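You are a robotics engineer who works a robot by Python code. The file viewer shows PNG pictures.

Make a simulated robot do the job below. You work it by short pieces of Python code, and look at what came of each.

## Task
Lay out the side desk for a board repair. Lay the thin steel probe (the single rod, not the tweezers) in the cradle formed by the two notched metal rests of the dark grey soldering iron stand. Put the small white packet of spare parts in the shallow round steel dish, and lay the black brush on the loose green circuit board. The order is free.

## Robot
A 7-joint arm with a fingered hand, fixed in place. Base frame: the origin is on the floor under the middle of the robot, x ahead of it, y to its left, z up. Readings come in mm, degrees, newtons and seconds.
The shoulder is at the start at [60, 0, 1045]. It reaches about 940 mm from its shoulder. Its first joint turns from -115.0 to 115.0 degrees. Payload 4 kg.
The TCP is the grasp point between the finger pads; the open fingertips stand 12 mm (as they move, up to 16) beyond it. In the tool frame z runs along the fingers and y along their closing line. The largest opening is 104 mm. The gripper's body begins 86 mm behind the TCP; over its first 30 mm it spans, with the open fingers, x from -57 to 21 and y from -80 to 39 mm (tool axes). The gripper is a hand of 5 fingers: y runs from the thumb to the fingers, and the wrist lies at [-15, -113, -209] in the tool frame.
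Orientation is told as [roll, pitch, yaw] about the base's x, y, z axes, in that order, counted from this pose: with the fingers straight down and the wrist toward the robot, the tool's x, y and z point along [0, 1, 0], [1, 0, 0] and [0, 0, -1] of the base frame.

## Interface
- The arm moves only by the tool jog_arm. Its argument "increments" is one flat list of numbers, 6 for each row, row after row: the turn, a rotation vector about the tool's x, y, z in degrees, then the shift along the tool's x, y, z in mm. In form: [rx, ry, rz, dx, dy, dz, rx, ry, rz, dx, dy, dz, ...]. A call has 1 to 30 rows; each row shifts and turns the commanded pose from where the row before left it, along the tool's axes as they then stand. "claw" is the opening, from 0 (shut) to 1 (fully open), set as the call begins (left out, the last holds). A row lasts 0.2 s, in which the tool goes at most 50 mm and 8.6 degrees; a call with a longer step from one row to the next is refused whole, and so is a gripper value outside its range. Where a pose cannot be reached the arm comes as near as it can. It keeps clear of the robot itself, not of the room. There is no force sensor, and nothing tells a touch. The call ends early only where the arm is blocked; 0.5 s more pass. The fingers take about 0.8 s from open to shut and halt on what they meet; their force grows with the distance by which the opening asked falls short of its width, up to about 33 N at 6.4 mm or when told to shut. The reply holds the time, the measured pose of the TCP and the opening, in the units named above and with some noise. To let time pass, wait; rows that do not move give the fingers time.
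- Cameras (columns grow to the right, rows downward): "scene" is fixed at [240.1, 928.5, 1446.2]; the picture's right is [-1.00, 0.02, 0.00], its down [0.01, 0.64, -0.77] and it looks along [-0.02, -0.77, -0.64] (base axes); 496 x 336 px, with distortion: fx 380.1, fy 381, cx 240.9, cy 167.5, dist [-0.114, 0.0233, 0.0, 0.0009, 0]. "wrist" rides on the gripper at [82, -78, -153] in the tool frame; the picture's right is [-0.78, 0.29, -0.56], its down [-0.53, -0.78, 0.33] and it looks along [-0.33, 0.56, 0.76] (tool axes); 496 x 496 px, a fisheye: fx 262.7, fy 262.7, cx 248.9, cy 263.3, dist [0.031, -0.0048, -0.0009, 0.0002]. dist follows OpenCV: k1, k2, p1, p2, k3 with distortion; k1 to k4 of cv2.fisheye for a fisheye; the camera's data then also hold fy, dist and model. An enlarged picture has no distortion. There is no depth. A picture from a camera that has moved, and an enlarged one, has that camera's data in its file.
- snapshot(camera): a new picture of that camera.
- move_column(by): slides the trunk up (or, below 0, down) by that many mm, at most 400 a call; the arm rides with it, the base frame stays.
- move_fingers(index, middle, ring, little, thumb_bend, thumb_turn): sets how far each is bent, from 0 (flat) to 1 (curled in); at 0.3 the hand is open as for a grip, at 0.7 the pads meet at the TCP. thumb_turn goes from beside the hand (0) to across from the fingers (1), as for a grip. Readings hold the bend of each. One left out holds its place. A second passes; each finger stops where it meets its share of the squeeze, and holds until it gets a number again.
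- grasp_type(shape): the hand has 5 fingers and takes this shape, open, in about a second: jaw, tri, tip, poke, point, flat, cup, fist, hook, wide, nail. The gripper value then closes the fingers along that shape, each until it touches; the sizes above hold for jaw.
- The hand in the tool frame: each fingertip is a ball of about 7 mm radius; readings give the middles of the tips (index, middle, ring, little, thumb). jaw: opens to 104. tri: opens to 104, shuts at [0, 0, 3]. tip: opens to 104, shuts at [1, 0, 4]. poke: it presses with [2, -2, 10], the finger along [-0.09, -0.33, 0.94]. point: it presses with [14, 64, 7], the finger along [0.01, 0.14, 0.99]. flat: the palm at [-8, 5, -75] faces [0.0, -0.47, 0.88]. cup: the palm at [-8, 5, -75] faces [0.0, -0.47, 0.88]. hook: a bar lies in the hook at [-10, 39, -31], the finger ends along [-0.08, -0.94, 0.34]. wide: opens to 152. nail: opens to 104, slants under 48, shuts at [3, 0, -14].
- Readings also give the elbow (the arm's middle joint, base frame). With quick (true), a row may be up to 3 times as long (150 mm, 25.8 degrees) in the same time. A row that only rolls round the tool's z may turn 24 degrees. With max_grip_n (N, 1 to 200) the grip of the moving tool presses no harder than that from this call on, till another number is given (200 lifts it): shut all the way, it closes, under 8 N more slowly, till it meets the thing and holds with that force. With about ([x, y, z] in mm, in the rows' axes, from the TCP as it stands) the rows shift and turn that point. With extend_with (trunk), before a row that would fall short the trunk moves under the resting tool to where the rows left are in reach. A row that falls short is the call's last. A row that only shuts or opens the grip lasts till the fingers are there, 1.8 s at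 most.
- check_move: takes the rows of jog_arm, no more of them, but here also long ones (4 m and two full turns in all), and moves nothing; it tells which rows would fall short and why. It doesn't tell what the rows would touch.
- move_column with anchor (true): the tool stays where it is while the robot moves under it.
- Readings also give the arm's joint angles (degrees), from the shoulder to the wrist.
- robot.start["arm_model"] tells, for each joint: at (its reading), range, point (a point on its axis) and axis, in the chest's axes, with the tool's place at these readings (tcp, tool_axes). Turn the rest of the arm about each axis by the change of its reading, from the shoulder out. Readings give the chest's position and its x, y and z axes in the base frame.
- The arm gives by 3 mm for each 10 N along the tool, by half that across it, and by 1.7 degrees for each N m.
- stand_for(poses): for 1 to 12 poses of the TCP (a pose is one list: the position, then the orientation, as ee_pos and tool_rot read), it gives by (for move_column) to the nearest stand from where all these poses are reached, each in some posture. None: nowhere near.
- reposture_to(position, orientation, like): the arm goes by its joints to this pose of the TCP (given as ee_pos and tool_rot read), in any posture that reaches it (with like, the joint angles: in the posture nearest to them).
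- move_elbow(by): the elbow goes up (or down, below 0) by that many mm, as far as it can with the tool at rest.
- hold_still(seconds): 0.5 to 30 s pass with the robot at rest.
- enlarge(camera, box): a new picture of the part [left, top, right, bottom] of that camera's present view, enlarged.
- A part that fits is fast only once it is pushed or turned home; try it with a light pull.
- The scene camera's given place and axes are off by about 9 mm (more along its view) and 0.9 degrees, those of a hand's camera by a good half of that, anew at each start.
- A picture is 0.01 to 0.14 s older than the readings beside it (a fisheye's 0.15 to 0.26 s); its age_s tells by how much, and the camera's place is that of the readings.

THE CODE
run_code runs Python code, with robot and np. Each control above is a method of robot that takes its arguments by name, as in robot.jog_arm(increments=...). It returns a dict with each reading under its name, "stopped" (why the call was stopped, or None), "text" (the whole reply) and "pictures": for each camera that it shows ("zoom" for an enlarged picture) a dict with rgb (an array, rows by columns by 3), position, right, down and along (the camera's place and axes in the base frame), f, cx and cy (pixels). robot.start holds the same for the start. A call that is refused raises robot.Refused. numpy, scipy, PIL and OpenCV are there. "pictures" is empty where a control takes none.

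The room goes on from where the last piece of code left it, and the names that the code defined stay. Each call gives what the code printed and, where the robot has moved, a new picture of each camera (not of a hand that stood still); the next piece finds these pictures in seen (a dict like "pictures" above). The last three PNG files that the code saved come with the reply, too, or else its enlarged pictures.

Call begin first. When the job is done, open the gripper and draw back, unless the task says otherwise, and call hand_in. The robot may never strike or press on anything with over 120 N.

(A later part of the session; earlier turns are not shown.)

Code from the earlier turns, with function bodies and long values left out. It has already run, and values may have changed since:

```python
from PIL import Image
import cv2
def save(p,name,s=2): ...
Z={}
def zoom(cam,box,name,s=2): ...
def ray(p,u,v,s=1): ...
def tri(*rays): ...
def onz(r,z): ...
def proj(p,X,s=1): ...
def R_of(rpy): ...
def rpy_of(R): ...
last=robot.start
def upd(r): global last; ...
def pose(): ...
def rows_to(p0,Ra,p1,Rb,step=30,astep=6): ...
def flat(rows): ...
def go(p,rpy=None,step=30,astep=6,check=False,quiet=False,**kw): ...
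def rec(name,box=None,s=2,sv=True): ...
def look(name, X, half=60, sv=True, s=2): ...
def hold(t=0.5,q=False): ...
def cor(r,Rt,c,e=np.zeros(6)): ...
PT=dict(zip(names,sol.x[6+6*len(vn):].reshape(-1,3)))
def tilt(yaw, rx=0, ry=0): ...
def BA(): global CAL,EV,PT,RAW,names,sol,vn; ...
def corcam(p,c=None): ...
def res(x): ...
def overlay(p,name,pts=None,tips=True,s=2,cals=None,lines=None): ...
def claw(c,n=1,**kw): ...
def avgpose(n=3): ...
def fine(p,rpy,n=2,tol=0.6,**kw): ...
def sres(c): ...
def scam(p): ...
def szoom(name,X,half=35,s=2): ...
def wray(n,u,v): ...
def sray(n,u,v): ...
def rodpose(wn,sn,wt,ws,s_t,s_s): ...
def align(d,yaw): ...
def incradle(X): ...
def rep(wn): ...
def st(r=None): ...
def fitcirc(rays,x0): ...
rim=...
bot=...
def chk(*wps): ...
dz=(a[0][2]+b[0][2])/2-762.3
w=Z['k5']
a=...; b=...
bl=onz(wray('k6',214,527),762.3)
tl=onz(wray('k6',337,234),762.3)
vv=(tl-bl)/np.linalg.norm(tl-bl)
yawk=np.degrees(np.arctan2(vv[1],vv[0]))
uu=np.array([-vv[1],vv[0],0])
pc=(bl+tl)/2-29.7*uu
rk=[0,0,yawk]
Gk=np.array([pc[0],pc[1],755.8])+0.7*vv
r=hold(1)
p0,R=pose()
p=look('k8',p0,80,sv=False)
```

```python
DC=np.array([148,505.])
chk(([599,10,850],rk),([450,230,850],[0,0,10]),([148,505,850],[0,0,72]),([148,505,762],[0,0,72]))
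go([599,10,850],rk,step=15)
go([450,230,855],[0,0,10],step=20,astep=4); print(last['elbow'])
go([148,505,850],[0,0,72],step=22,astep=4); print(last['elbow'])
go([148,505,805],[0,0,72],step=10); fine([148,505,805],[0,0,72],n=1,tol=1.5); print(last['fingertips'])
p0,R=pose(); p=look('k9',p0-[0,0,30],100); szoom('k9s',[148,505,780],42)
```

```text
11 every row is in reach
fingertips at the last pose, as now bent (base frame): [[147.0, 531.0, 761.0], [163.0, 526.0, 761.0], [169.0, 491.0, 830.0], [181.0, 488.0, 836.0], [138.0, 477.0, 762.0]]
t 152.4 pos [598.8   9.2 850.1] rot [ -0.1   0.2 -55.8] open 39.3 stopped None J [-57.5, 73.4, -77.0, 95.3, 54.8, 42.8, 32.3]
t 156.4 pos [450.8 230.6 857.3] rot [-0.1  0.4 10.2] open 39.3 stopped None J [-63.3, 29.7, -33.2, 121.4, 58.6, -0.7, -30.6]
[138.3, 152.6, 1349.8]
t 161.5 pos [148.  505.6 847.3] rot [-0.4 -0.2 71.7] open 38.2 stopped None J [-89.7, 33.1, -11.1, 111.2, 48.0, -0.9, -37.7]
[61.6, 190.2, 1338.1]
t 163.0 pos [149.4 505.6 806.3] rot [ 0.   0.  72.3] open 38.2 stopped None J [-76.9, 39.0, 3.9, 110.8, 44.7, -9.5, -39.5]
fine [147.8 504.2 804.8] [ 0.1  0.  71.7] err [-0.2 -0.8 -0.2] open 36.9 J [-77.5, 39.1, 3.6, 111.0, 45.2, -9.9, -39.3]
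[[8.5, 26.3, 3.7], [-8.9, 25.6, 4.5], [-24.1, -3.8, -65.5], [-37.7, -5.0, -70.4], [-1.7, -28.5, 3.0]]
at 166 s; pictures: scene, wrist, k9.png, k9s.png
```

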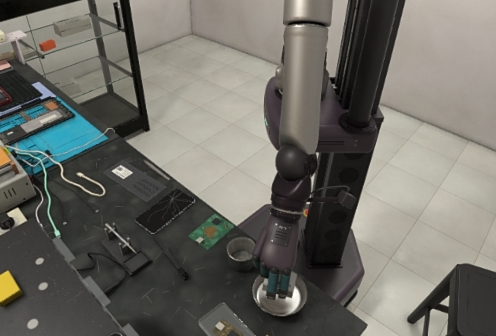

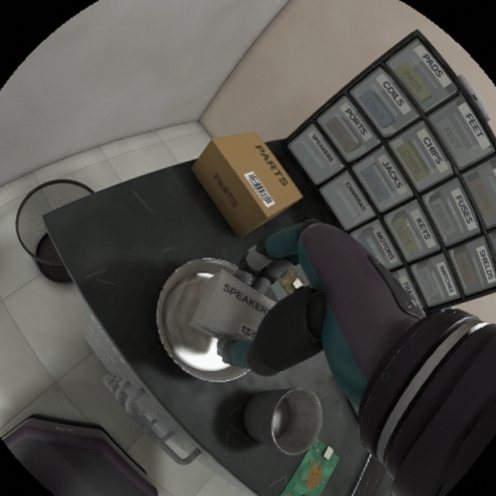

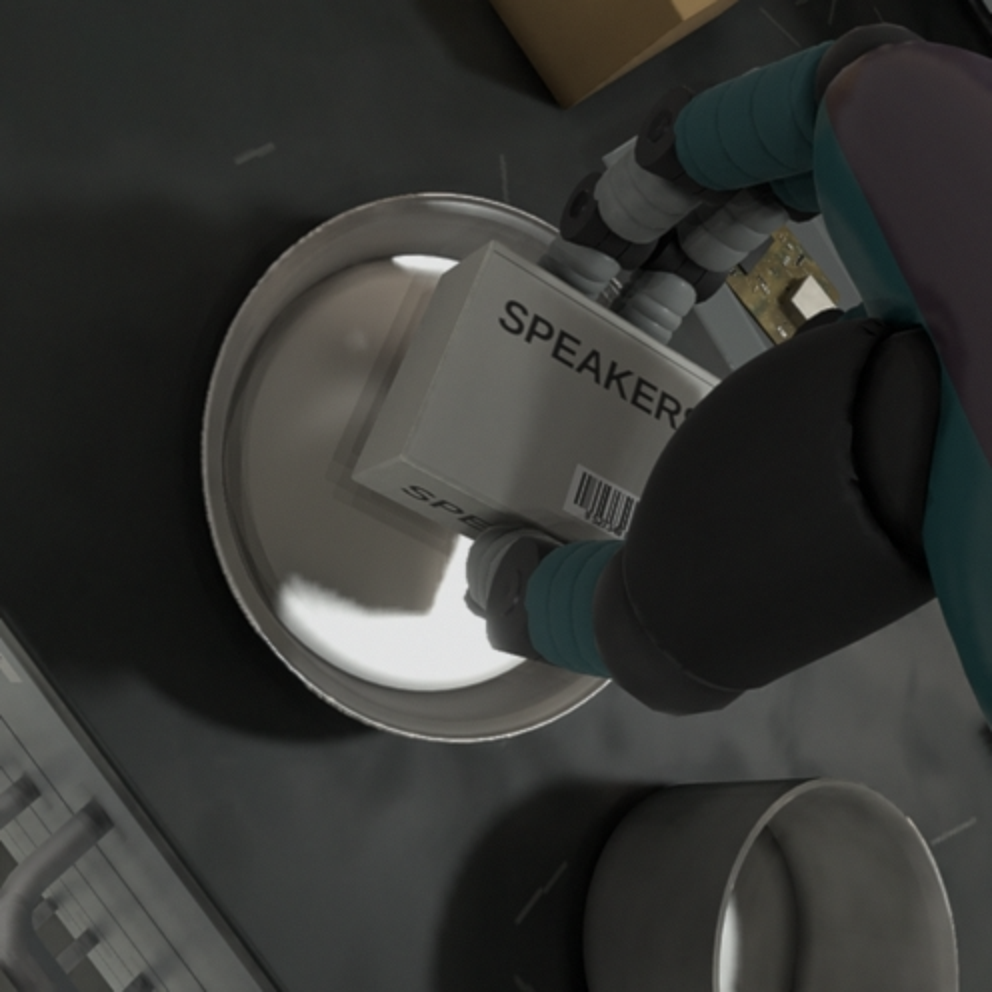

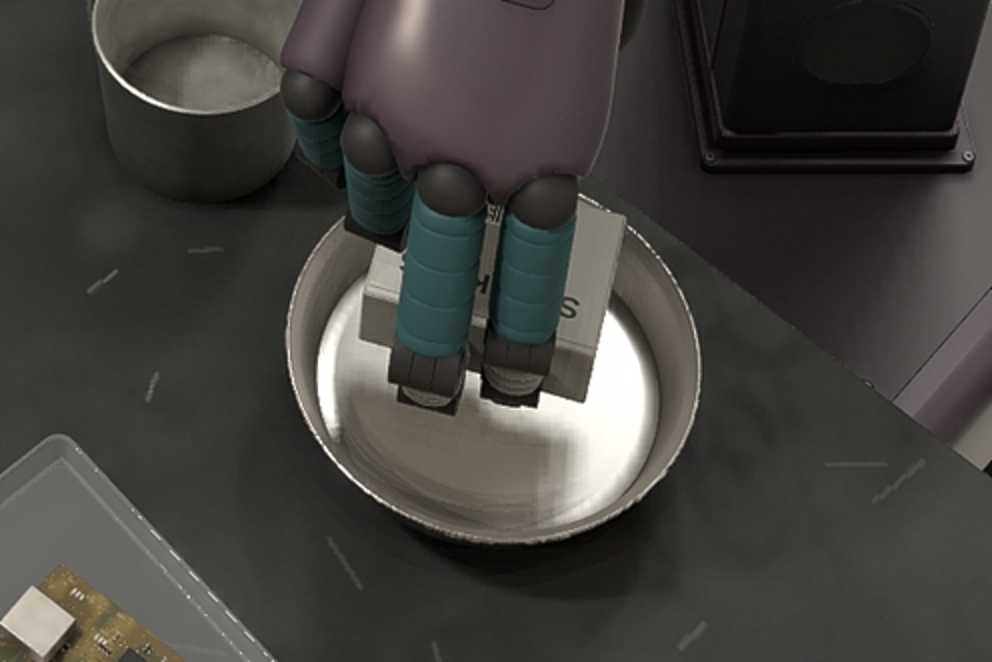

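```python
w=Z['k9']; R=R_of(w['rpy'])
bl,e1=tri(wray('k9',403,457),sray('k9s',627,215)); tl,e2=tri(wray('k9',493,241),sray('k9s',597,347))
print(R.T@(bl-w['tcp']),R.T@(tl-w['tcp']),e1,e2)
rim2=rim+[wray('k9',*u) for u in [(202,440),(430,192),(450,742),(270,272),(290,672),(570,705)]]
print(*fitcirc(rim2,[150,500,770,60]))
bot2=bot+[wray('k9',*u) for u in [(241,440),(440,690),(330,657),(400,256)]]+[sray('k9s',*u) for u in [(318,385),(658,400)]]
print(*fitcirc(bot2,[150,500,745,50]))
rd=[0,0,72]
T=np.array([148,505,769.])+R@[0,1.5,0]
go(T,rd,step=6); fine(T,rd,n=1,tol=1.5)
p0,R=pose(); p=rec('k10',[140,220,340,420]); szoom('k10s',[148,505,765],36)
```

```text
[ 27.  -21.9  -5.3] [27.7 19.2 -6.7] [0.3 0.3] [0.6 0.6]
[147.9 505.2 770.8  54.4] [ 0.6 -0.   0.5  0.2  0.6 -0.2  0.5 -0.4  0.8 -0.7  0.7 -1.2 -0.2 -1.2  0.6 -0.7  0.4  0.6 -0.1 -0.1  0.3 -1.1]
[148.4 505.2 753.7  45.4] [ 1.3 -1.9  0.4  0.5  0.7  0.1 -0.2 -1.8  0.3 -0.2  0.8  0.4 -0.3]
t 167.4 pos [148.1 508.3 769.6] rot [ 0.   0.1 72.2] open 38.6 stopped None J [-72.8, 45.0, 9.1, 109.6, 39.7, -14.9, -37.0]
fine [148.1 506.6 769.9] [ 0.  -0.1 72.2] err [-0.4  0.1  0.9] open 38.3 J [-72.3, 45.0, 9.6, 109.8, 39.2, -15.3, -36.8]
at 170 s; pictures: scene, wrist, k10.png, k10s.png
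```

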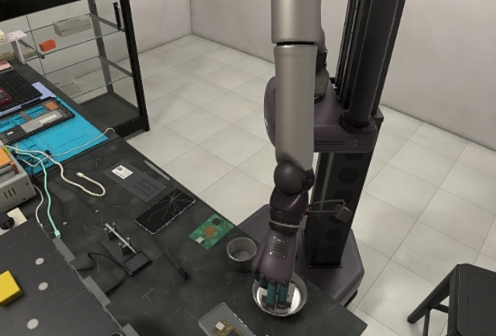

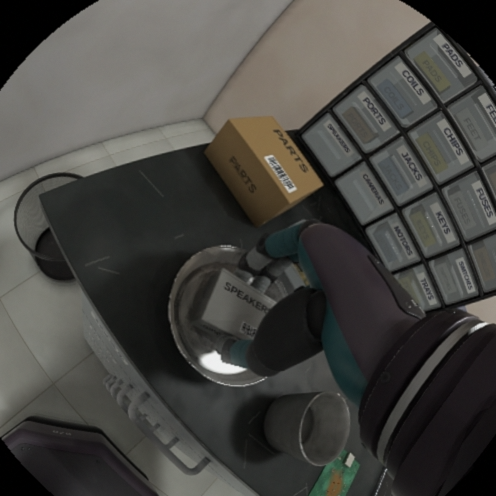

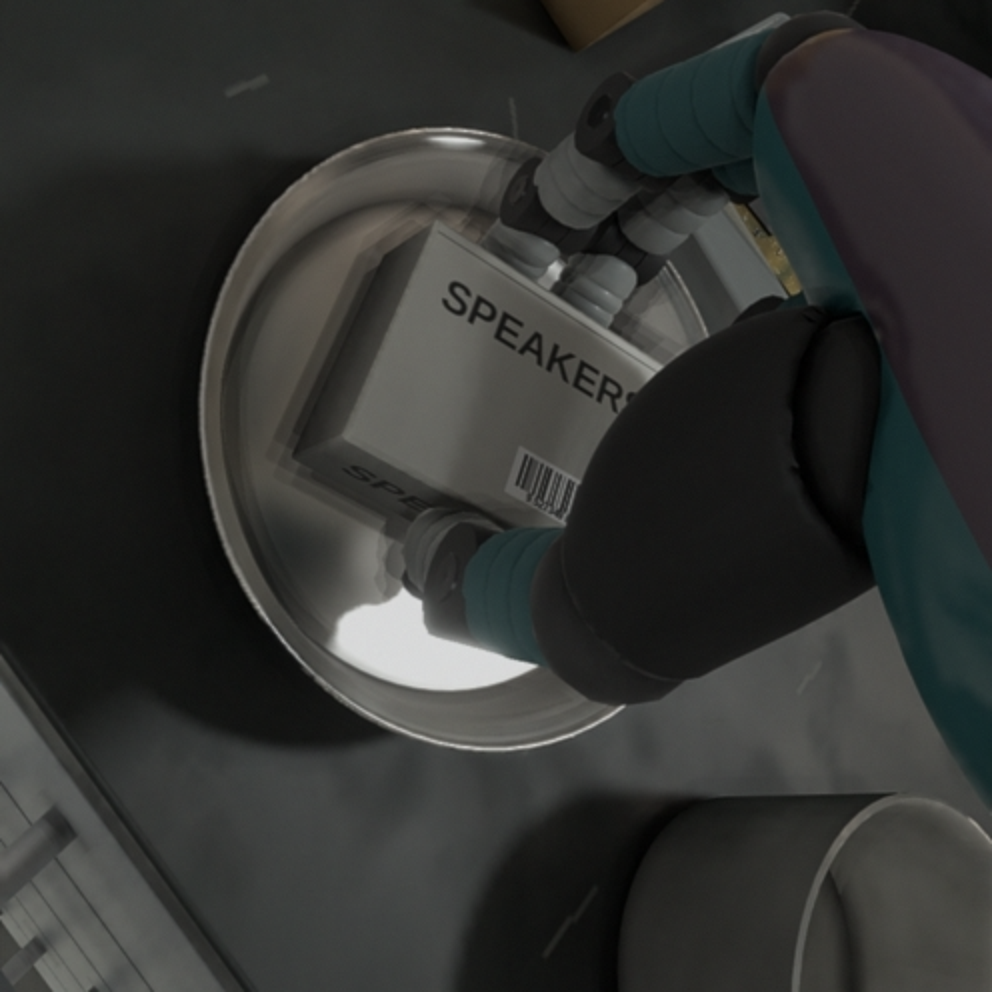

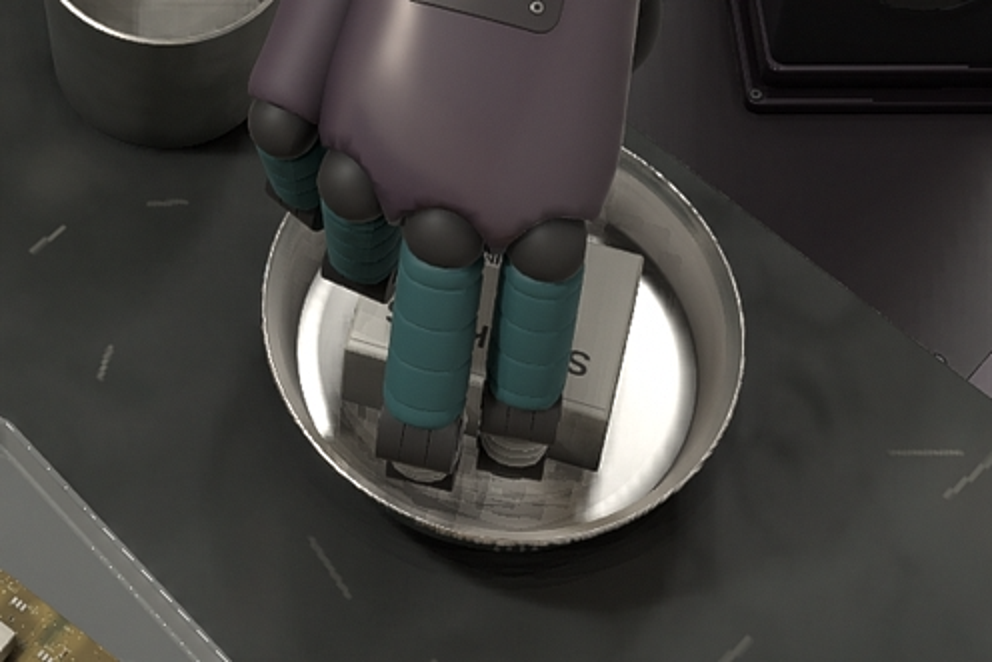

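```python
def patchshift(a,b,box):
    x0,y0,x1,y1=box
    A=cv2.cvtColor(a['rgb'],cv2.COLOR_RGB2GRAY).astype(np.float32);B=cv2.cvtColor(b['rgb'],cv2.COLOR_RGB2GRAY).astype(np.float32)
    k=4;T=cv2.resize(A[y0:y1,x0:x1],None,fx=k,fy=k,interpolation=cv2.INTER_CUBIC);m=14
    I=cv2.resize(B[y0-m:y1+m,x0-m:x1+m],None,fx=k,fy=k,interpolation=cv2.INTER_CUBIC)
    r=cv2.matchTemplate(I,T,cv2.TM_CCOEFF_NORMED);_,mx,_,loc=cv2.minMaxLoc(r)
    return np.array(loc)/k-m,round(mx,2)
ref=Z['k10']; z0=last['ee_pos'][2]
for i in range(1,7):
    upd(robot.jog_arm(increments=[0,0,0,0,0,2.])); r=hold(q=True)
    p=rec('k11',[140,220,340,420],sv=False); s,q=patchshift(ref,p,(218,138,290,190))
    print(i,round(z0-2*i,1),r['ee_pos'],r['tool_rot'],s,q)
    if np.linalg.norm(s)>1.4: break
save(p,'k11.png'); szoom('k11s',[148,505,765],36)
```

```text
1 767.8 [148.2, 506.8, 769.5] [0.0, -0.2, 72.2] [0. 0.] 0.99
2 765.8 [148.1, 506.5, 768.8] [0.0, -0.2, 72.2] [0.5 0.5] 0.98
3 763.8 [148.3, 507.1, 768.6] [0.1, -0.3, 72.3] [ 1.5 -0.2] 0.97
at 173 s; pictures: scene, wrist, k11.png, k11s.png
```

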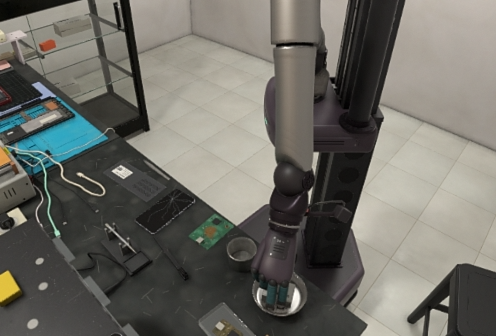

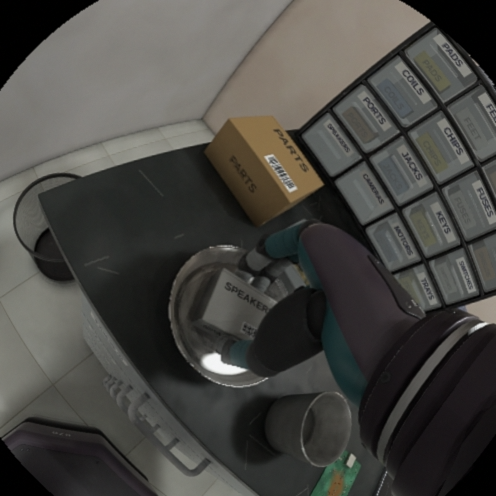

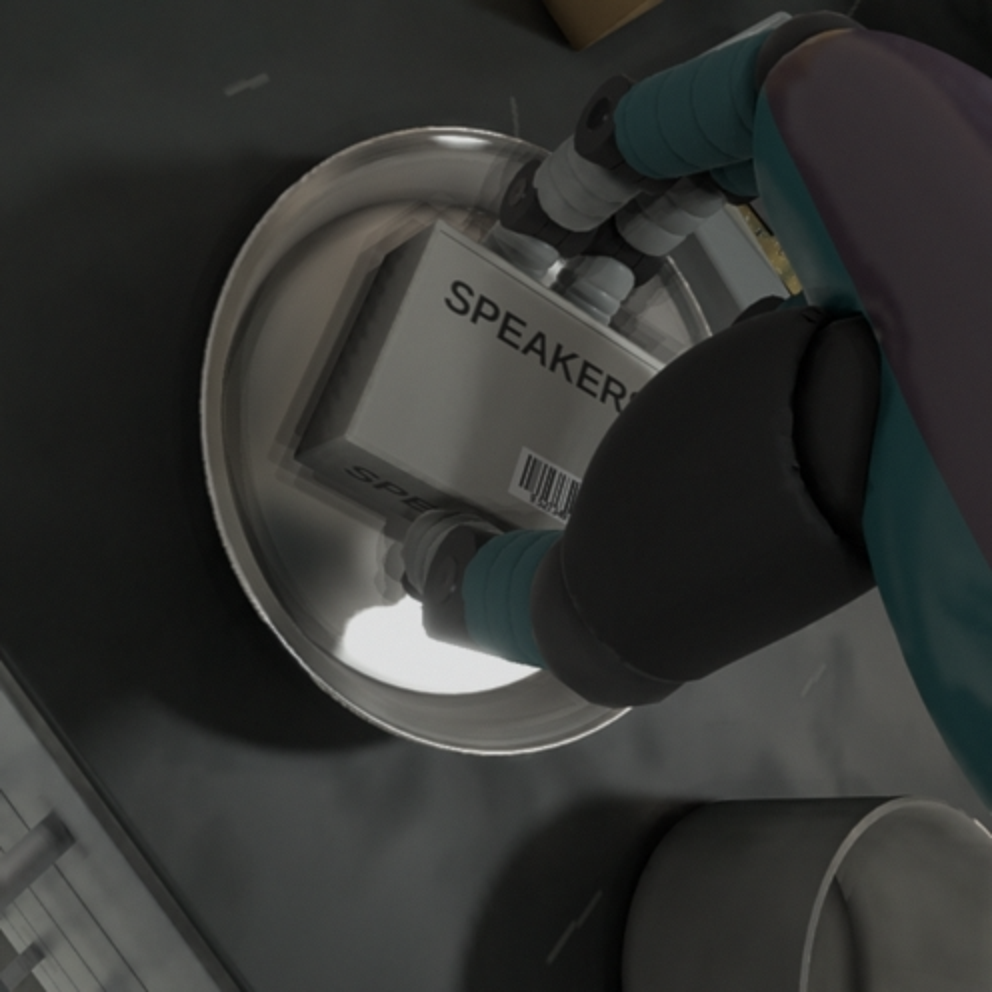

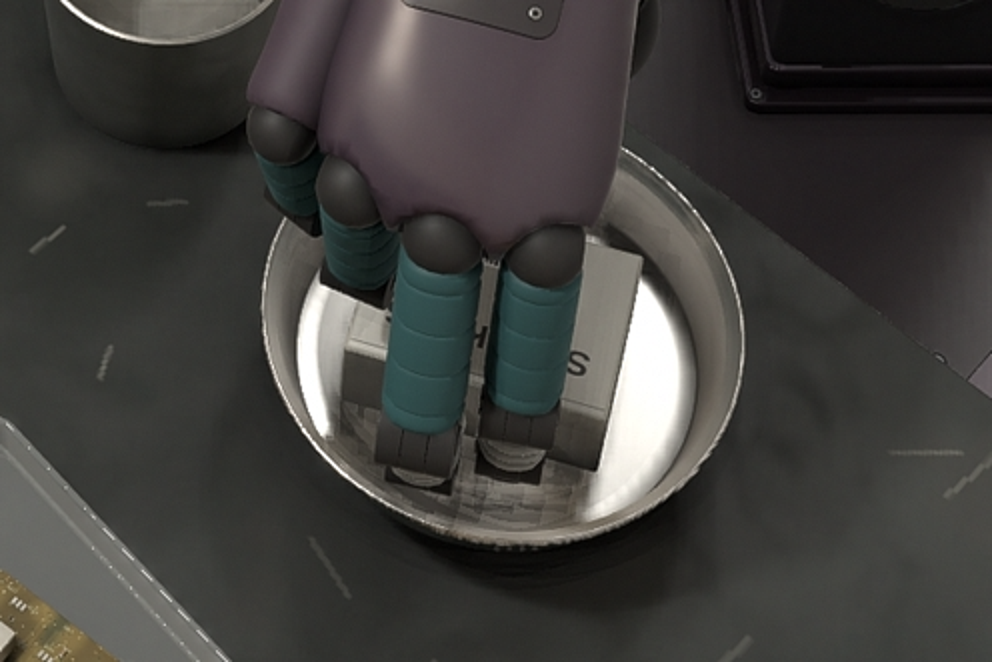

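```python
upd(robot.jog_arm(increments=[0,0,0,0,0,-2.5]*2)); hold()
r=claw(0.5,3); print(r['opening'],r['fingertips']); hold()
p=rec('k12',[140,220,340,420])
p0,R=pose(); go(p0+[0,0,30],step=6); go(p0+[0,0,100],step=20); hold()
look('k13',[148,505,765],80); szoom('k13s',[148,505,765],36)
```

```text
t 174.1 pos [148.2 505.9 768.8] rot [-0.1 -0.1 72.3] open 38.6 stopped None J [-72.3, 45.2, 9.6, 109.7, 39.1, -15.3, -36.8]
52.6 [[9.1, 32.8, 3.7], [-9.3, 33.6, 3.9], [-25.1, -7.4, -55.3], [-37.6, -8.5, -62.0], [0.3, -33.5, 3.0]]
t 176.4 pos [149.1 505.9 765.9] rot [-0.2 -0.1 72.2] open 52.8 stopped None J [-72.1, 45.4, 9.8, 109.8, 38.9, -15.5, -36.6]
t 177.9 pos [148.  504.6 796.9] rot [ 0.   0.2 72.2] open 52.6 stopped None J [-75.9, 40.4, 5.3, 110.7, 43.0, -10.9, -38.4]
t 179.8 pos [148.1 505.8 864. ] rot [ 0.   0.2 72.1] open 52.6 stopped None J [-94.4, 31.5, -17.3, 110.7, 50.3, 3.5, -38.9]
t 180.3 pos [148.2 505.7 863.9] rot [ 0.   0.2 72.1] open 52.6 stopped None J [-94.4, 31.5, -17.2, 110.7, 50.3, 3.5, -39.0]
at 180 s; pictures: scene, wrist, k12.png, k13.png, k13s.png
```

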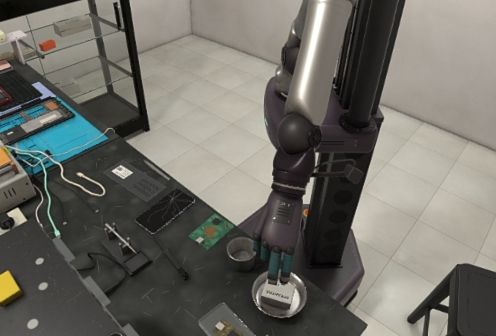

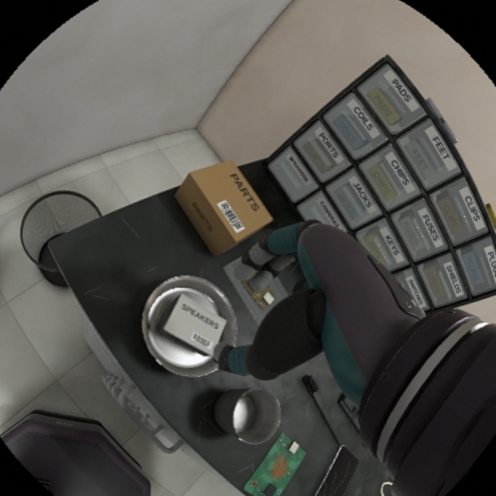

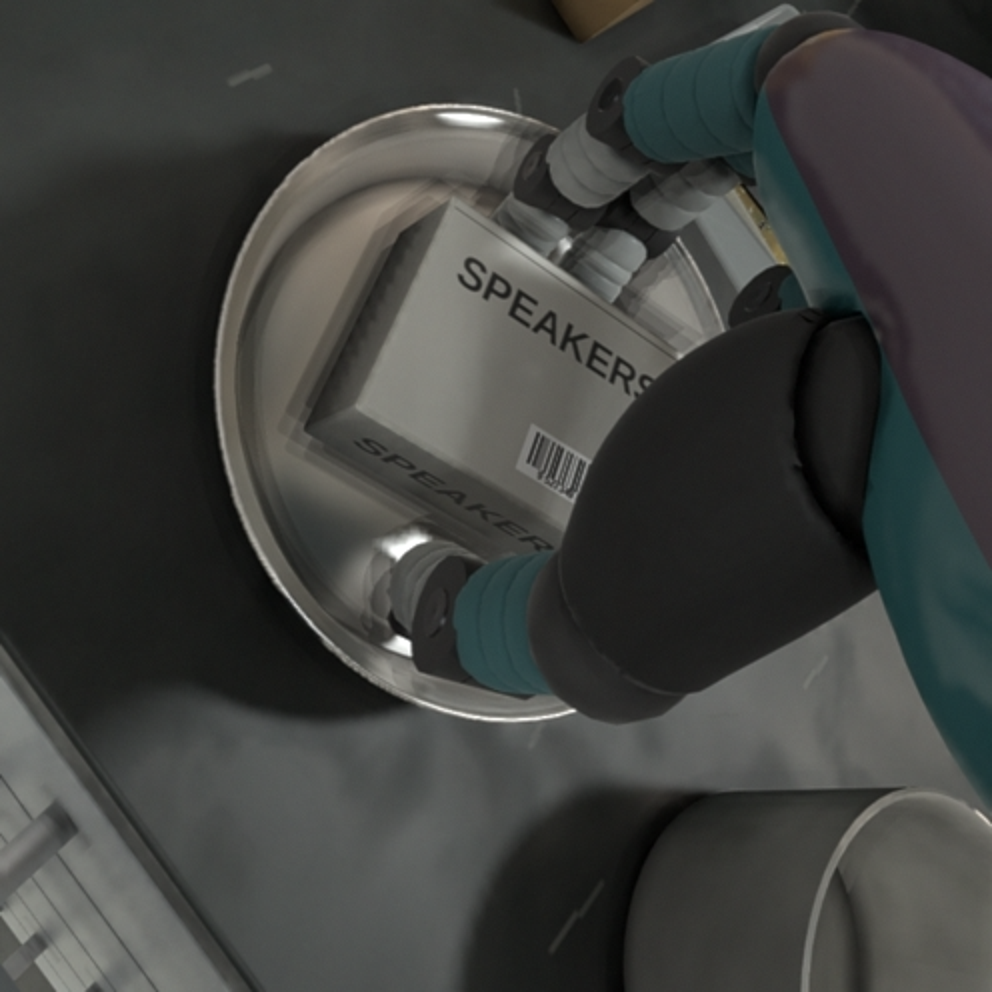

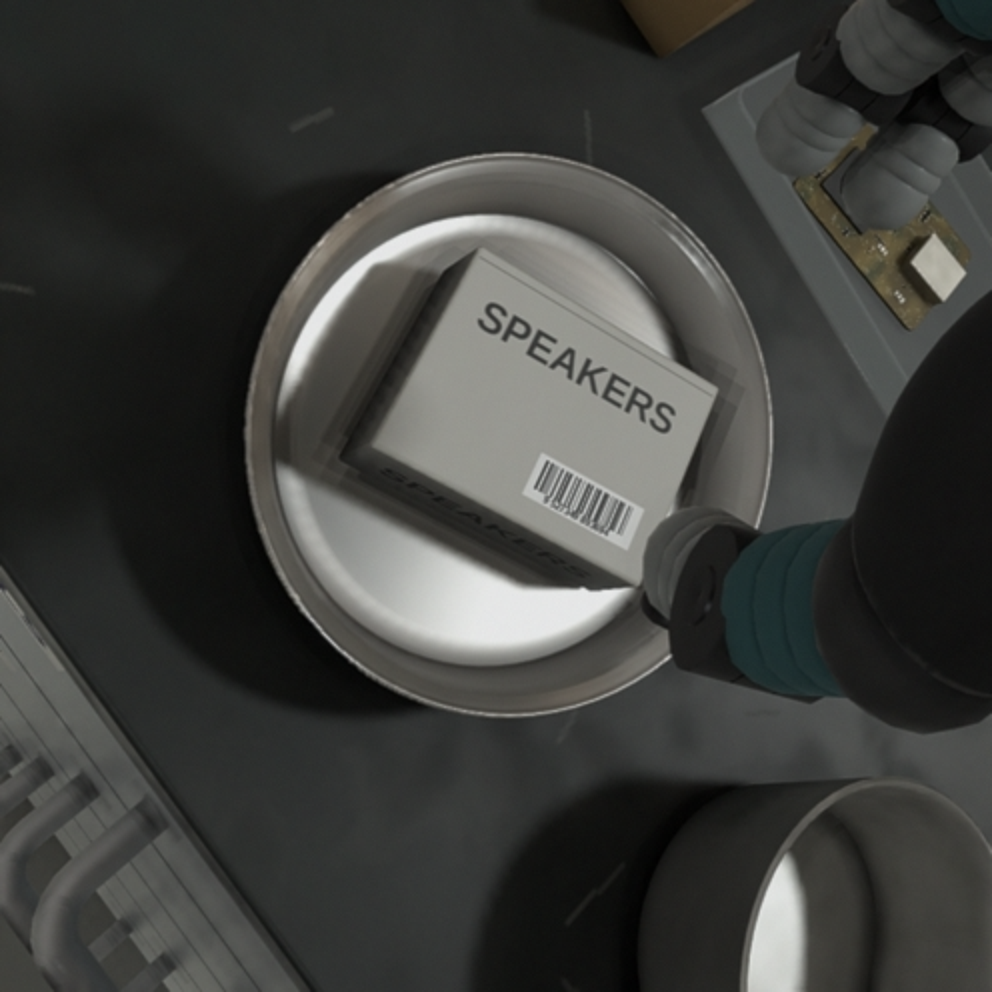

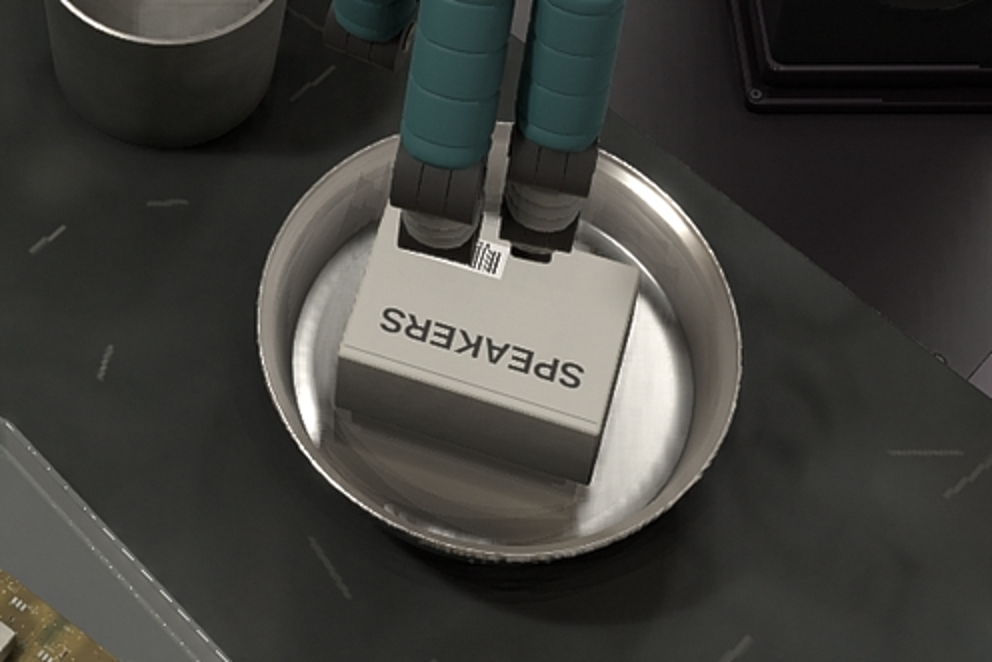

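```python
upd(robot.grasp_type(shape='nail')); r=claw(0.22,2,max_grip_n=5); print(r['opening'],r['fingertips'])
BM=np.array([383,404,745.])
go([400,400,850],[0,0,60],step=25); hold()
look('b1',BM,85)
go([410,385,830],[0,0,20],step=25); hold()
look('b2',BM,95); szoom('b2s',BM,36)
```

```text
23.7 [[1.1, 19.0, -14.1], [-8.7, -4.1, -46.8], [-24.4, -7.5, -56.2], [-35.6, -8.0, -62.8], [2.3, -19.4, -15.7]]
t 187.1 pos [400.1 400.1 851.5] rot [-0.1 -0.1 60.2] open 23.9 stopped None J [-32.5, 35.2, 15.2, 107.2, 35.6, 3.5, -53.0]
t 187.6 pos [400.  400.1 851.5] rot [-0.1 -0.1 60.2] open 23.9 stopped None J [-32.5, 35.2, 15.2, 107.2, 35.6, 3.5, -53.0]
t 189.5 pos [410.3 384.5 831.1] rot [ 0.2  0.  19.8] open 23.9 stopped None J [-90.2, 48.3, -48.4, 107.8, 65.2, 10.9, -19.1]
t 190.0 pos [410.2 384.7 830.8] rot [ 0.2  0.  19.9] open 23.9 stopped None J [-90.3, 48.4, -48.5, 107.8, 65.1, 11.0, -19.0]
at 190 s; pictures: scene, wrist, b1.png, b2.png, b2s.png
```

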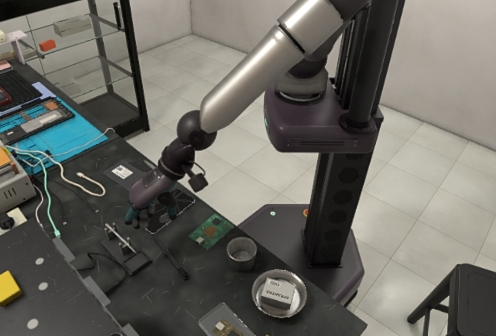

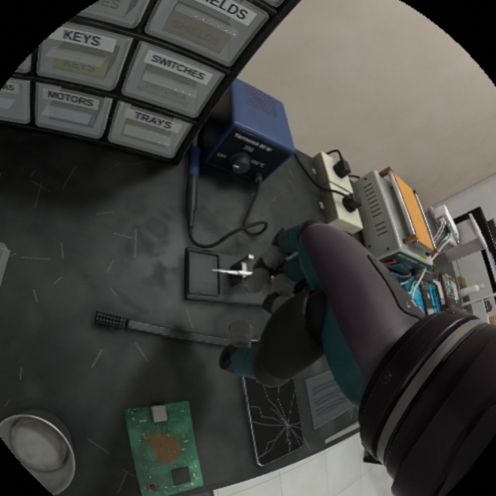

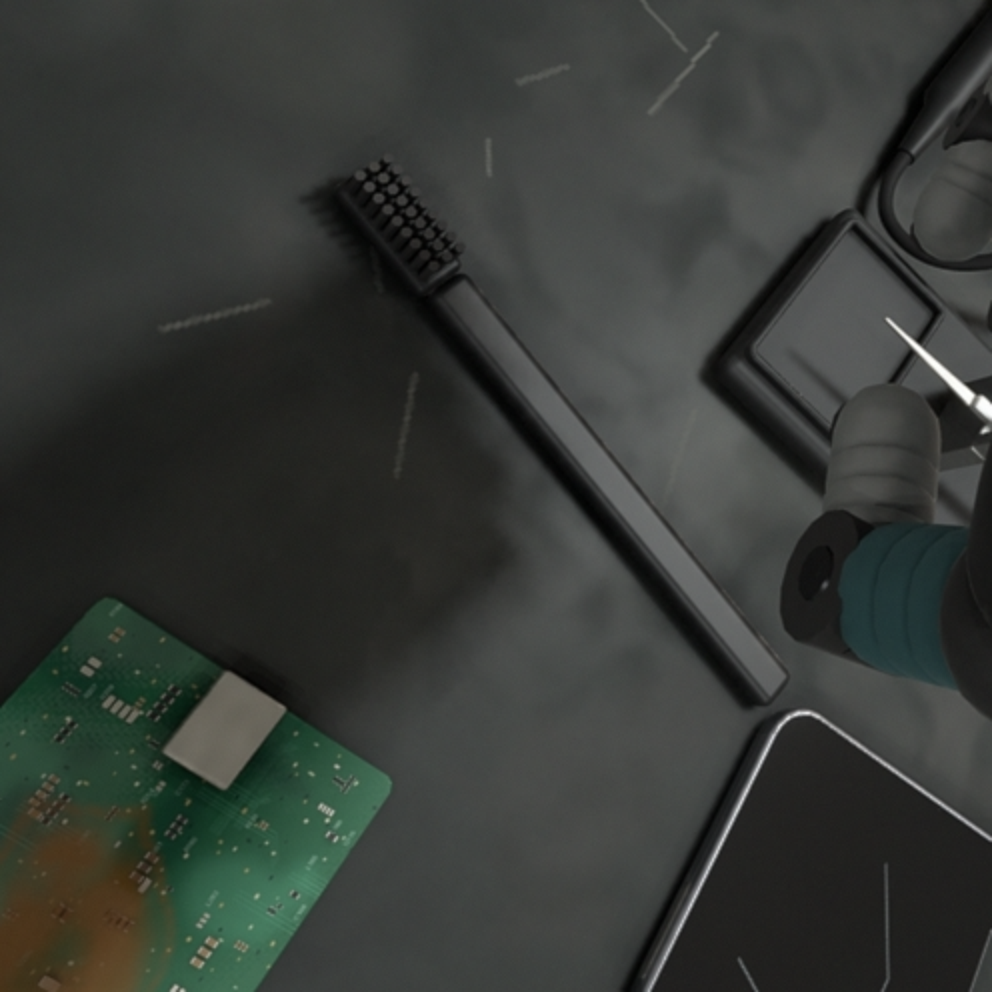

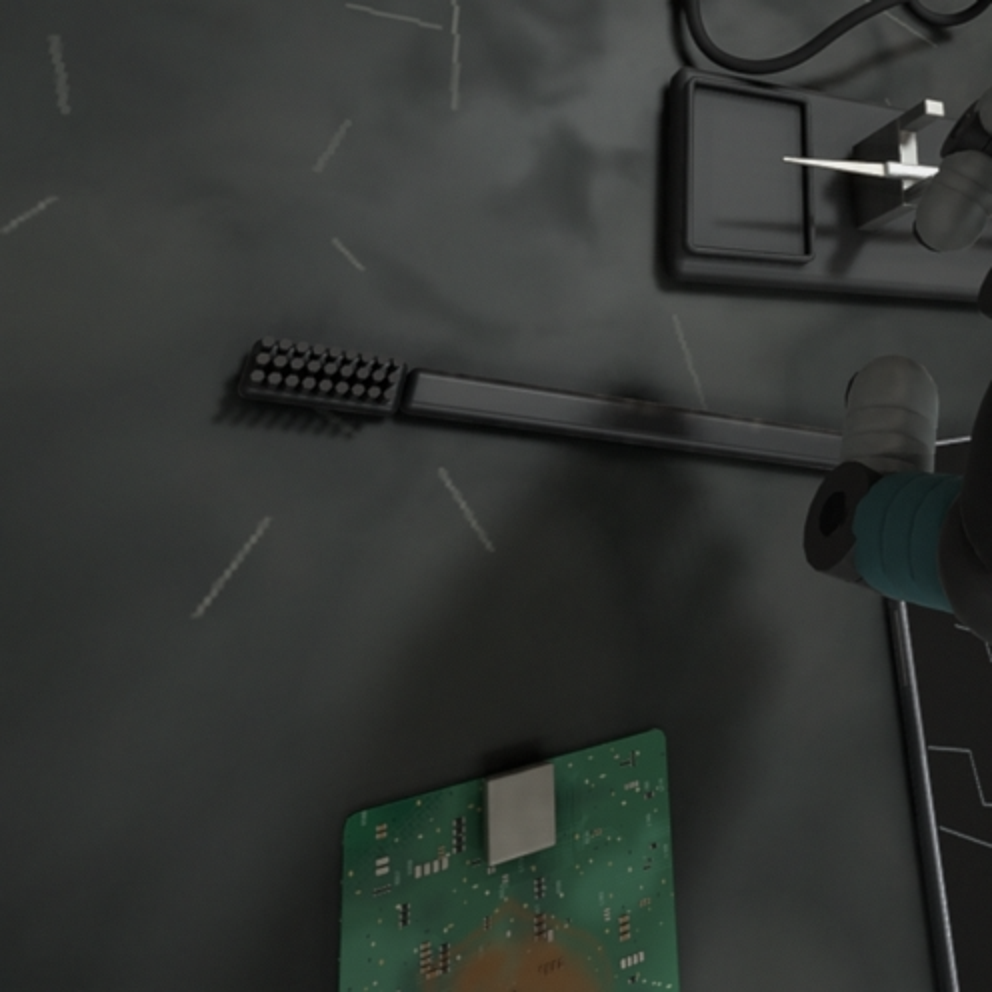

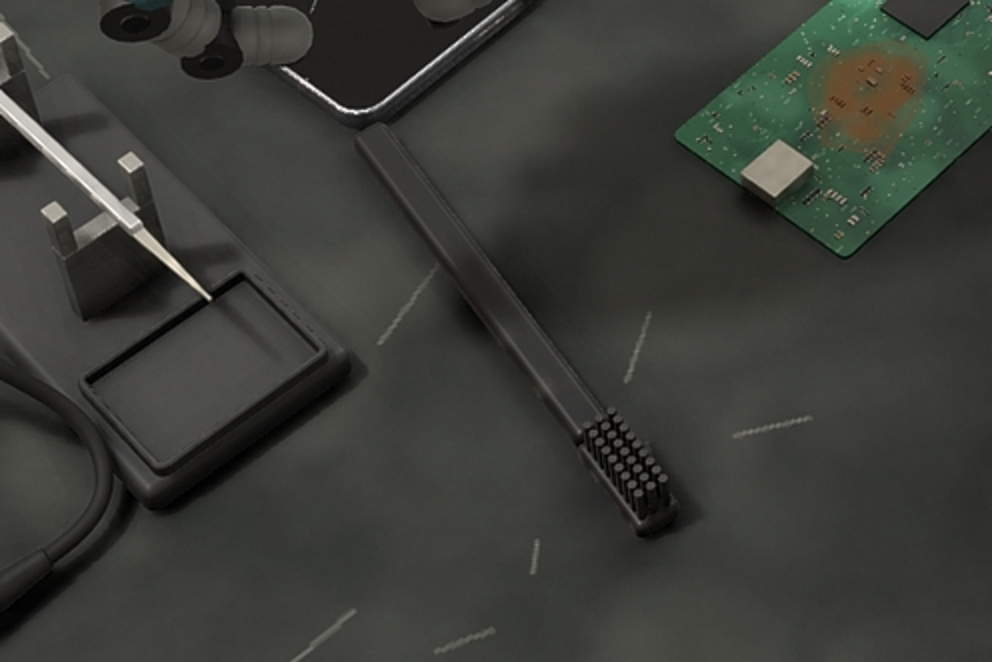

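```python
print('end back',*tri(wray('b1',784,675),sray('b2s',358,135)),'end front',*tri(wray('b1',764,698),sray('b2s',383,125)))
print('neck back',*tri(wray('b1',463,278),wray('b2',419,372)),'neck front',*tri(wray('b1',437,297),wray('b2',412,402)))
print('br f',*tri(wray('b1',361,174),wray('b2',257,376),sray('b2s',663,479)),'br b',*tri(wray('b1',386,159),wray('b2',268,344),sray('b2s',638,493)))
print('s8',*tri(wray('b1',161,329),wray('b2',195,616),sray('b2s',812,418)),PT['s8'])
def ortho(n,c,ax,z,L=200,Wd=90,k=5,cam=None):
    q=cam or (corcam(Z[n]) if 'rpy' in Z[n] else Z[n]); ay=np.array([ax[1],-ax[0],0])
    a,b=np.meshgrid((np.arange(L*k)-L*k/2)/k,(np.arange(Wd*k)-Wd*k/2)/k)
    X=np.array([c[0],c[1],z])-a[...,None]*ax-b[...,None]*ay
    uv=proj(q,X.reshape(-1,3)).reshape(Wd*k,L*k,2).astype(np.float32)
    im=cv2.remap(q['rgb'],uv[...,0],uv[...,1],cv2.INTER_CUBIC); im=np.clip(im.astype(float)*1.8,0,255).astype(np.uint8)
    for x in range(0,L*k,10*k): im[Wd*k//2-3:Wd*k//2+3,x]=(255,0,0)
    for y in range(Wd*k//2%(5*k),Wd*k,5*k): im[y,L*k//2-3:L*k//2+3]=(255,0,0)
    return im
bx=np.array([-0.606,0.795,0]); bx/=np.linalg.norm(bx)
Image.fromarray(np.vstack([ortho(n,BM,bx,746,Wd=60) for n in['b1','b2','b2s']])).save('o.png')
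```

```text
end back [431.8 343.8 747.9] [0.7 0.7] end front [426.1 340.1 747.8] [0.4 0.4]
neck back [362.7 435.5 749.1] [0.5 0.5] neck front [357.7 431.5 748.2] [0.7 0.7]
br f [340.1 455.4 756.5] [0.4 0.6 0.4] br b [345.3 459.1 756.1] [0.4 0.5 0.1]
s8 [307.4 427.3 740.9] [0.3 0.4 0.4] [307.7 427.3 740.9]
at 190 s; pictures: o.png
```

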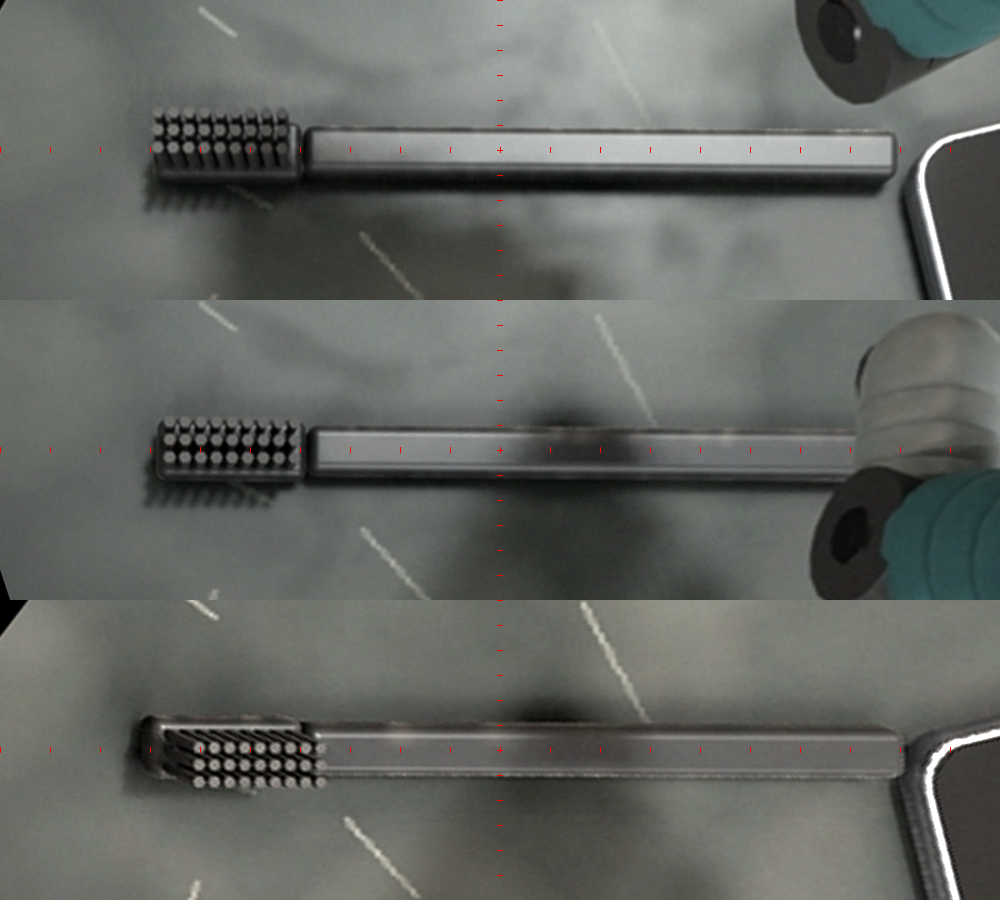

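```python
print('stand corner',onz(wray('b1',712,370),745)-BM)
yb=np.degrees(np.arctan2(bx[1],bx[0]))-90; rb=[0,0,yb]; by=np.array([bx[1],-bx[0],0])
GB=BM+3*bx-2.5*bx+0.3*by
T=np.array([GB[0],GB[1],790.]); chk((T,rb),([GB[0],GB[1],733],rb))
go(T,rb,step=15,astep=4); T[2]=755; go(T,rb,step=8); fine(T,rb,n=1,tol=1.0)
T[2]=741; go(T,rb,step=4); avgpose(2); st(); print(last['fingertips'])
p0,R=pose(); p=look('b3',p0+[0,0,8]+15*bx,80,sv=False); overlay(p,'b3',pts=[BM+[0,0,3]+3*bx]); szoom('b3s',BM+[0,0,10],26)
```

```text
stand corner [37.9  9.7  0. ]
2 every row is in reach
fingertips at the last pose, as now bent (base frame): [[397.0, 418.0, 746.0], [386.0, 395.0, 779.0], [393.0, 381.0, 787.0], [399.0, 371.0, 794.0], [366.0, 394.0, 747.0]]
t 191.5 pos [383.8 405.1 788.9] rot [-0.2  0.  36.9] open 23.9 stopped None J [-56.1, 41.9, -3.3, 109.2, 51.1, -10.6, -35.8]
t 192.9 pos [382.2 403.1 755.1] rot [ 0.   0.2 37.4] open 23.9 stopped None J [-50.3, 47.1, 3.4, 108.4, 44.3, -16.0, -32.3]
fine [383.1 405.9 754.5] [ 0.3 -0.1 37.3] err [ 0.2  1.3 -0.5] open 23.9 J [-49.7, 47.2, 4.1, 108.2, 43.6, -16.3, -31.9]
t 196.5 pos [384.4 404.4 742.3] rot [ 0.1 -0.4 37.4] open 23.9 stopped None J [-48.6, 49.4, 5.6, 108.0, 41.6, -18.8, -30.7]
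t 197.5 pos [384.2 404.4 742.2] rot [ 0.1 -0.4 37.4] open 23.9 stopped None J [-48.6, 49.4, 5.6, 108.0, 41.6, -18.8, -30.7]
[[1.1, 19.0, -14.1], [-8.7, -4.1, -46.8], [-24.6, -7.7, -55.4], [-35.6, -8.0, -62.8], [2.3, -19.4, -15.7]]
at 198 s; pictures: scene, wrist, b3.png, b3s.png
```

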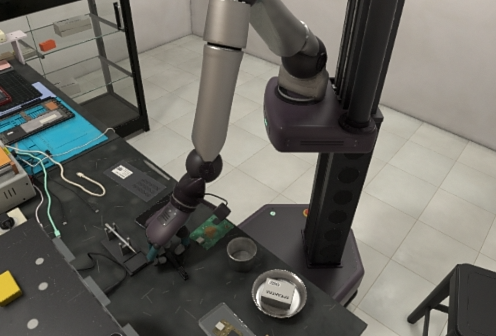

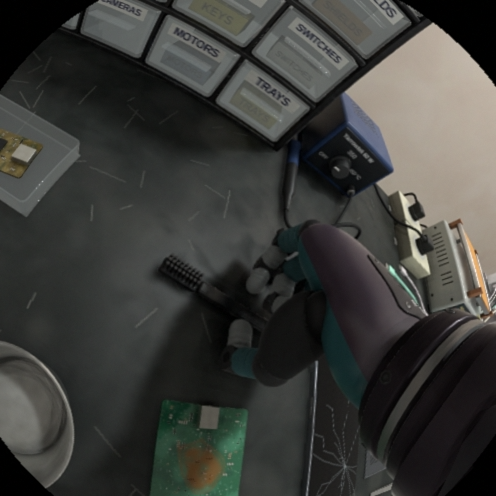

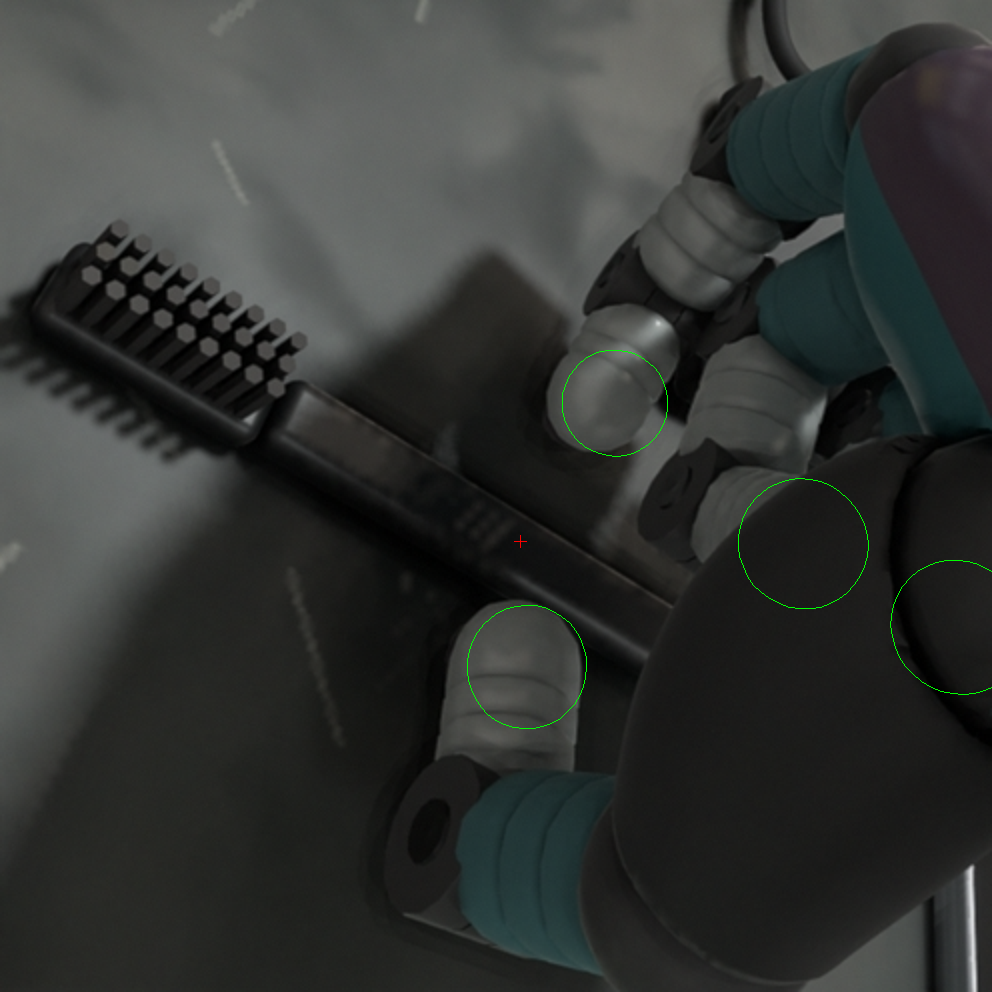

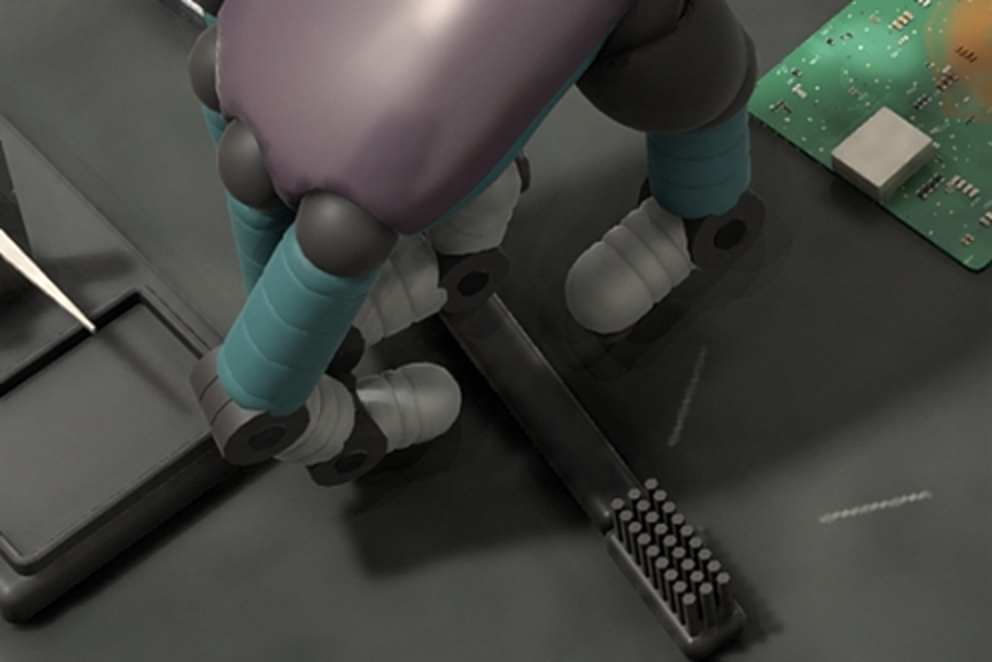

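```python
w=Z['b3']; R=R_of(w['rpy'])
for n,a,b in [('DIP',(605,280),(351,462)),('PIP',(717,135),(265,436)),('thumb IP',(429,831),(731,234)),('mid DIP',(675,490),(473,282))]:
    x,e=tri(wray('b3',*a),sray('b3s',*b)); print(n,R.T@(x-w['tcp']),x,e)
p0,R=pose(); print(R.T@(BM+3*bx-p0))
ref=rec('b4',[170,240,310,380],sv=False); z0=p0[2]
for i in range(1,6):
    upd(robot.jog_arm(increments=[0,0,0,0,-0.3 if i<3 else 0,1.5])); r=hold(q=True)
    p=rec('b5',[170,240,310,380],sv=False)
    print(i,round(z0-1.5*i,1),r['ee_pos'],r['tool_rot'],r['fingertips'][0],r['fingertips'][4])
    if r['ee_pos'][2]-(z0-1.5*i)>2.0: break
overlay(p,'b5'); szoom('b5s',BM+[0,0,10],26)
```

```text
DIP [  8.2  34.9 -14.2] [406.9 432.1 756.7] [0.2 0.2]
PIP [ 10.   49.1 -35.2] [417.1 441.9 777.8] [0.4 0.4]
thumb IP [  9.8 -42.1 -20.2] [344.8 386.5 762.2] [0. 0.]
mid DIP [ -1.8   3.3 -29.7] [387.8 404.8 772. ] [0. 0.]
[ 3.4 -1.2 -2.8]
1 740.8 [382.9, 405.9, 740.5] [0.1, -0.4, 37.4] [1.1, 19.0, -14.1] [2.3, -19.4, -15.7]
2 739.2 [382.1, 404.9, 738.6] [0.1, -0.4, 37.4] [1.1, 19.0, -14.1] [2.3, -19.4, -15.7]
3 737.8 [382.3, 403.8, 736.8] [0.1, -0.4, 37.4] [1.1, 19.0, -14.1] [2.3, -19.4, -15.7]
4 736.2 [383.6, 404.8, 735.3] [0.1, -0.4, 37.4] [1.1, 19.0, -14.1] [2.3, -19.4, -15.7]
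5 734.8 [382.7, 405.1, 734.0] [0.1, -0.4, 37.4] [1.1, 19.0, -14.1] [2.3, -19.4, -15.7]
at 203 s; pictures: scene, wrist, b5.png, b5s.png
```

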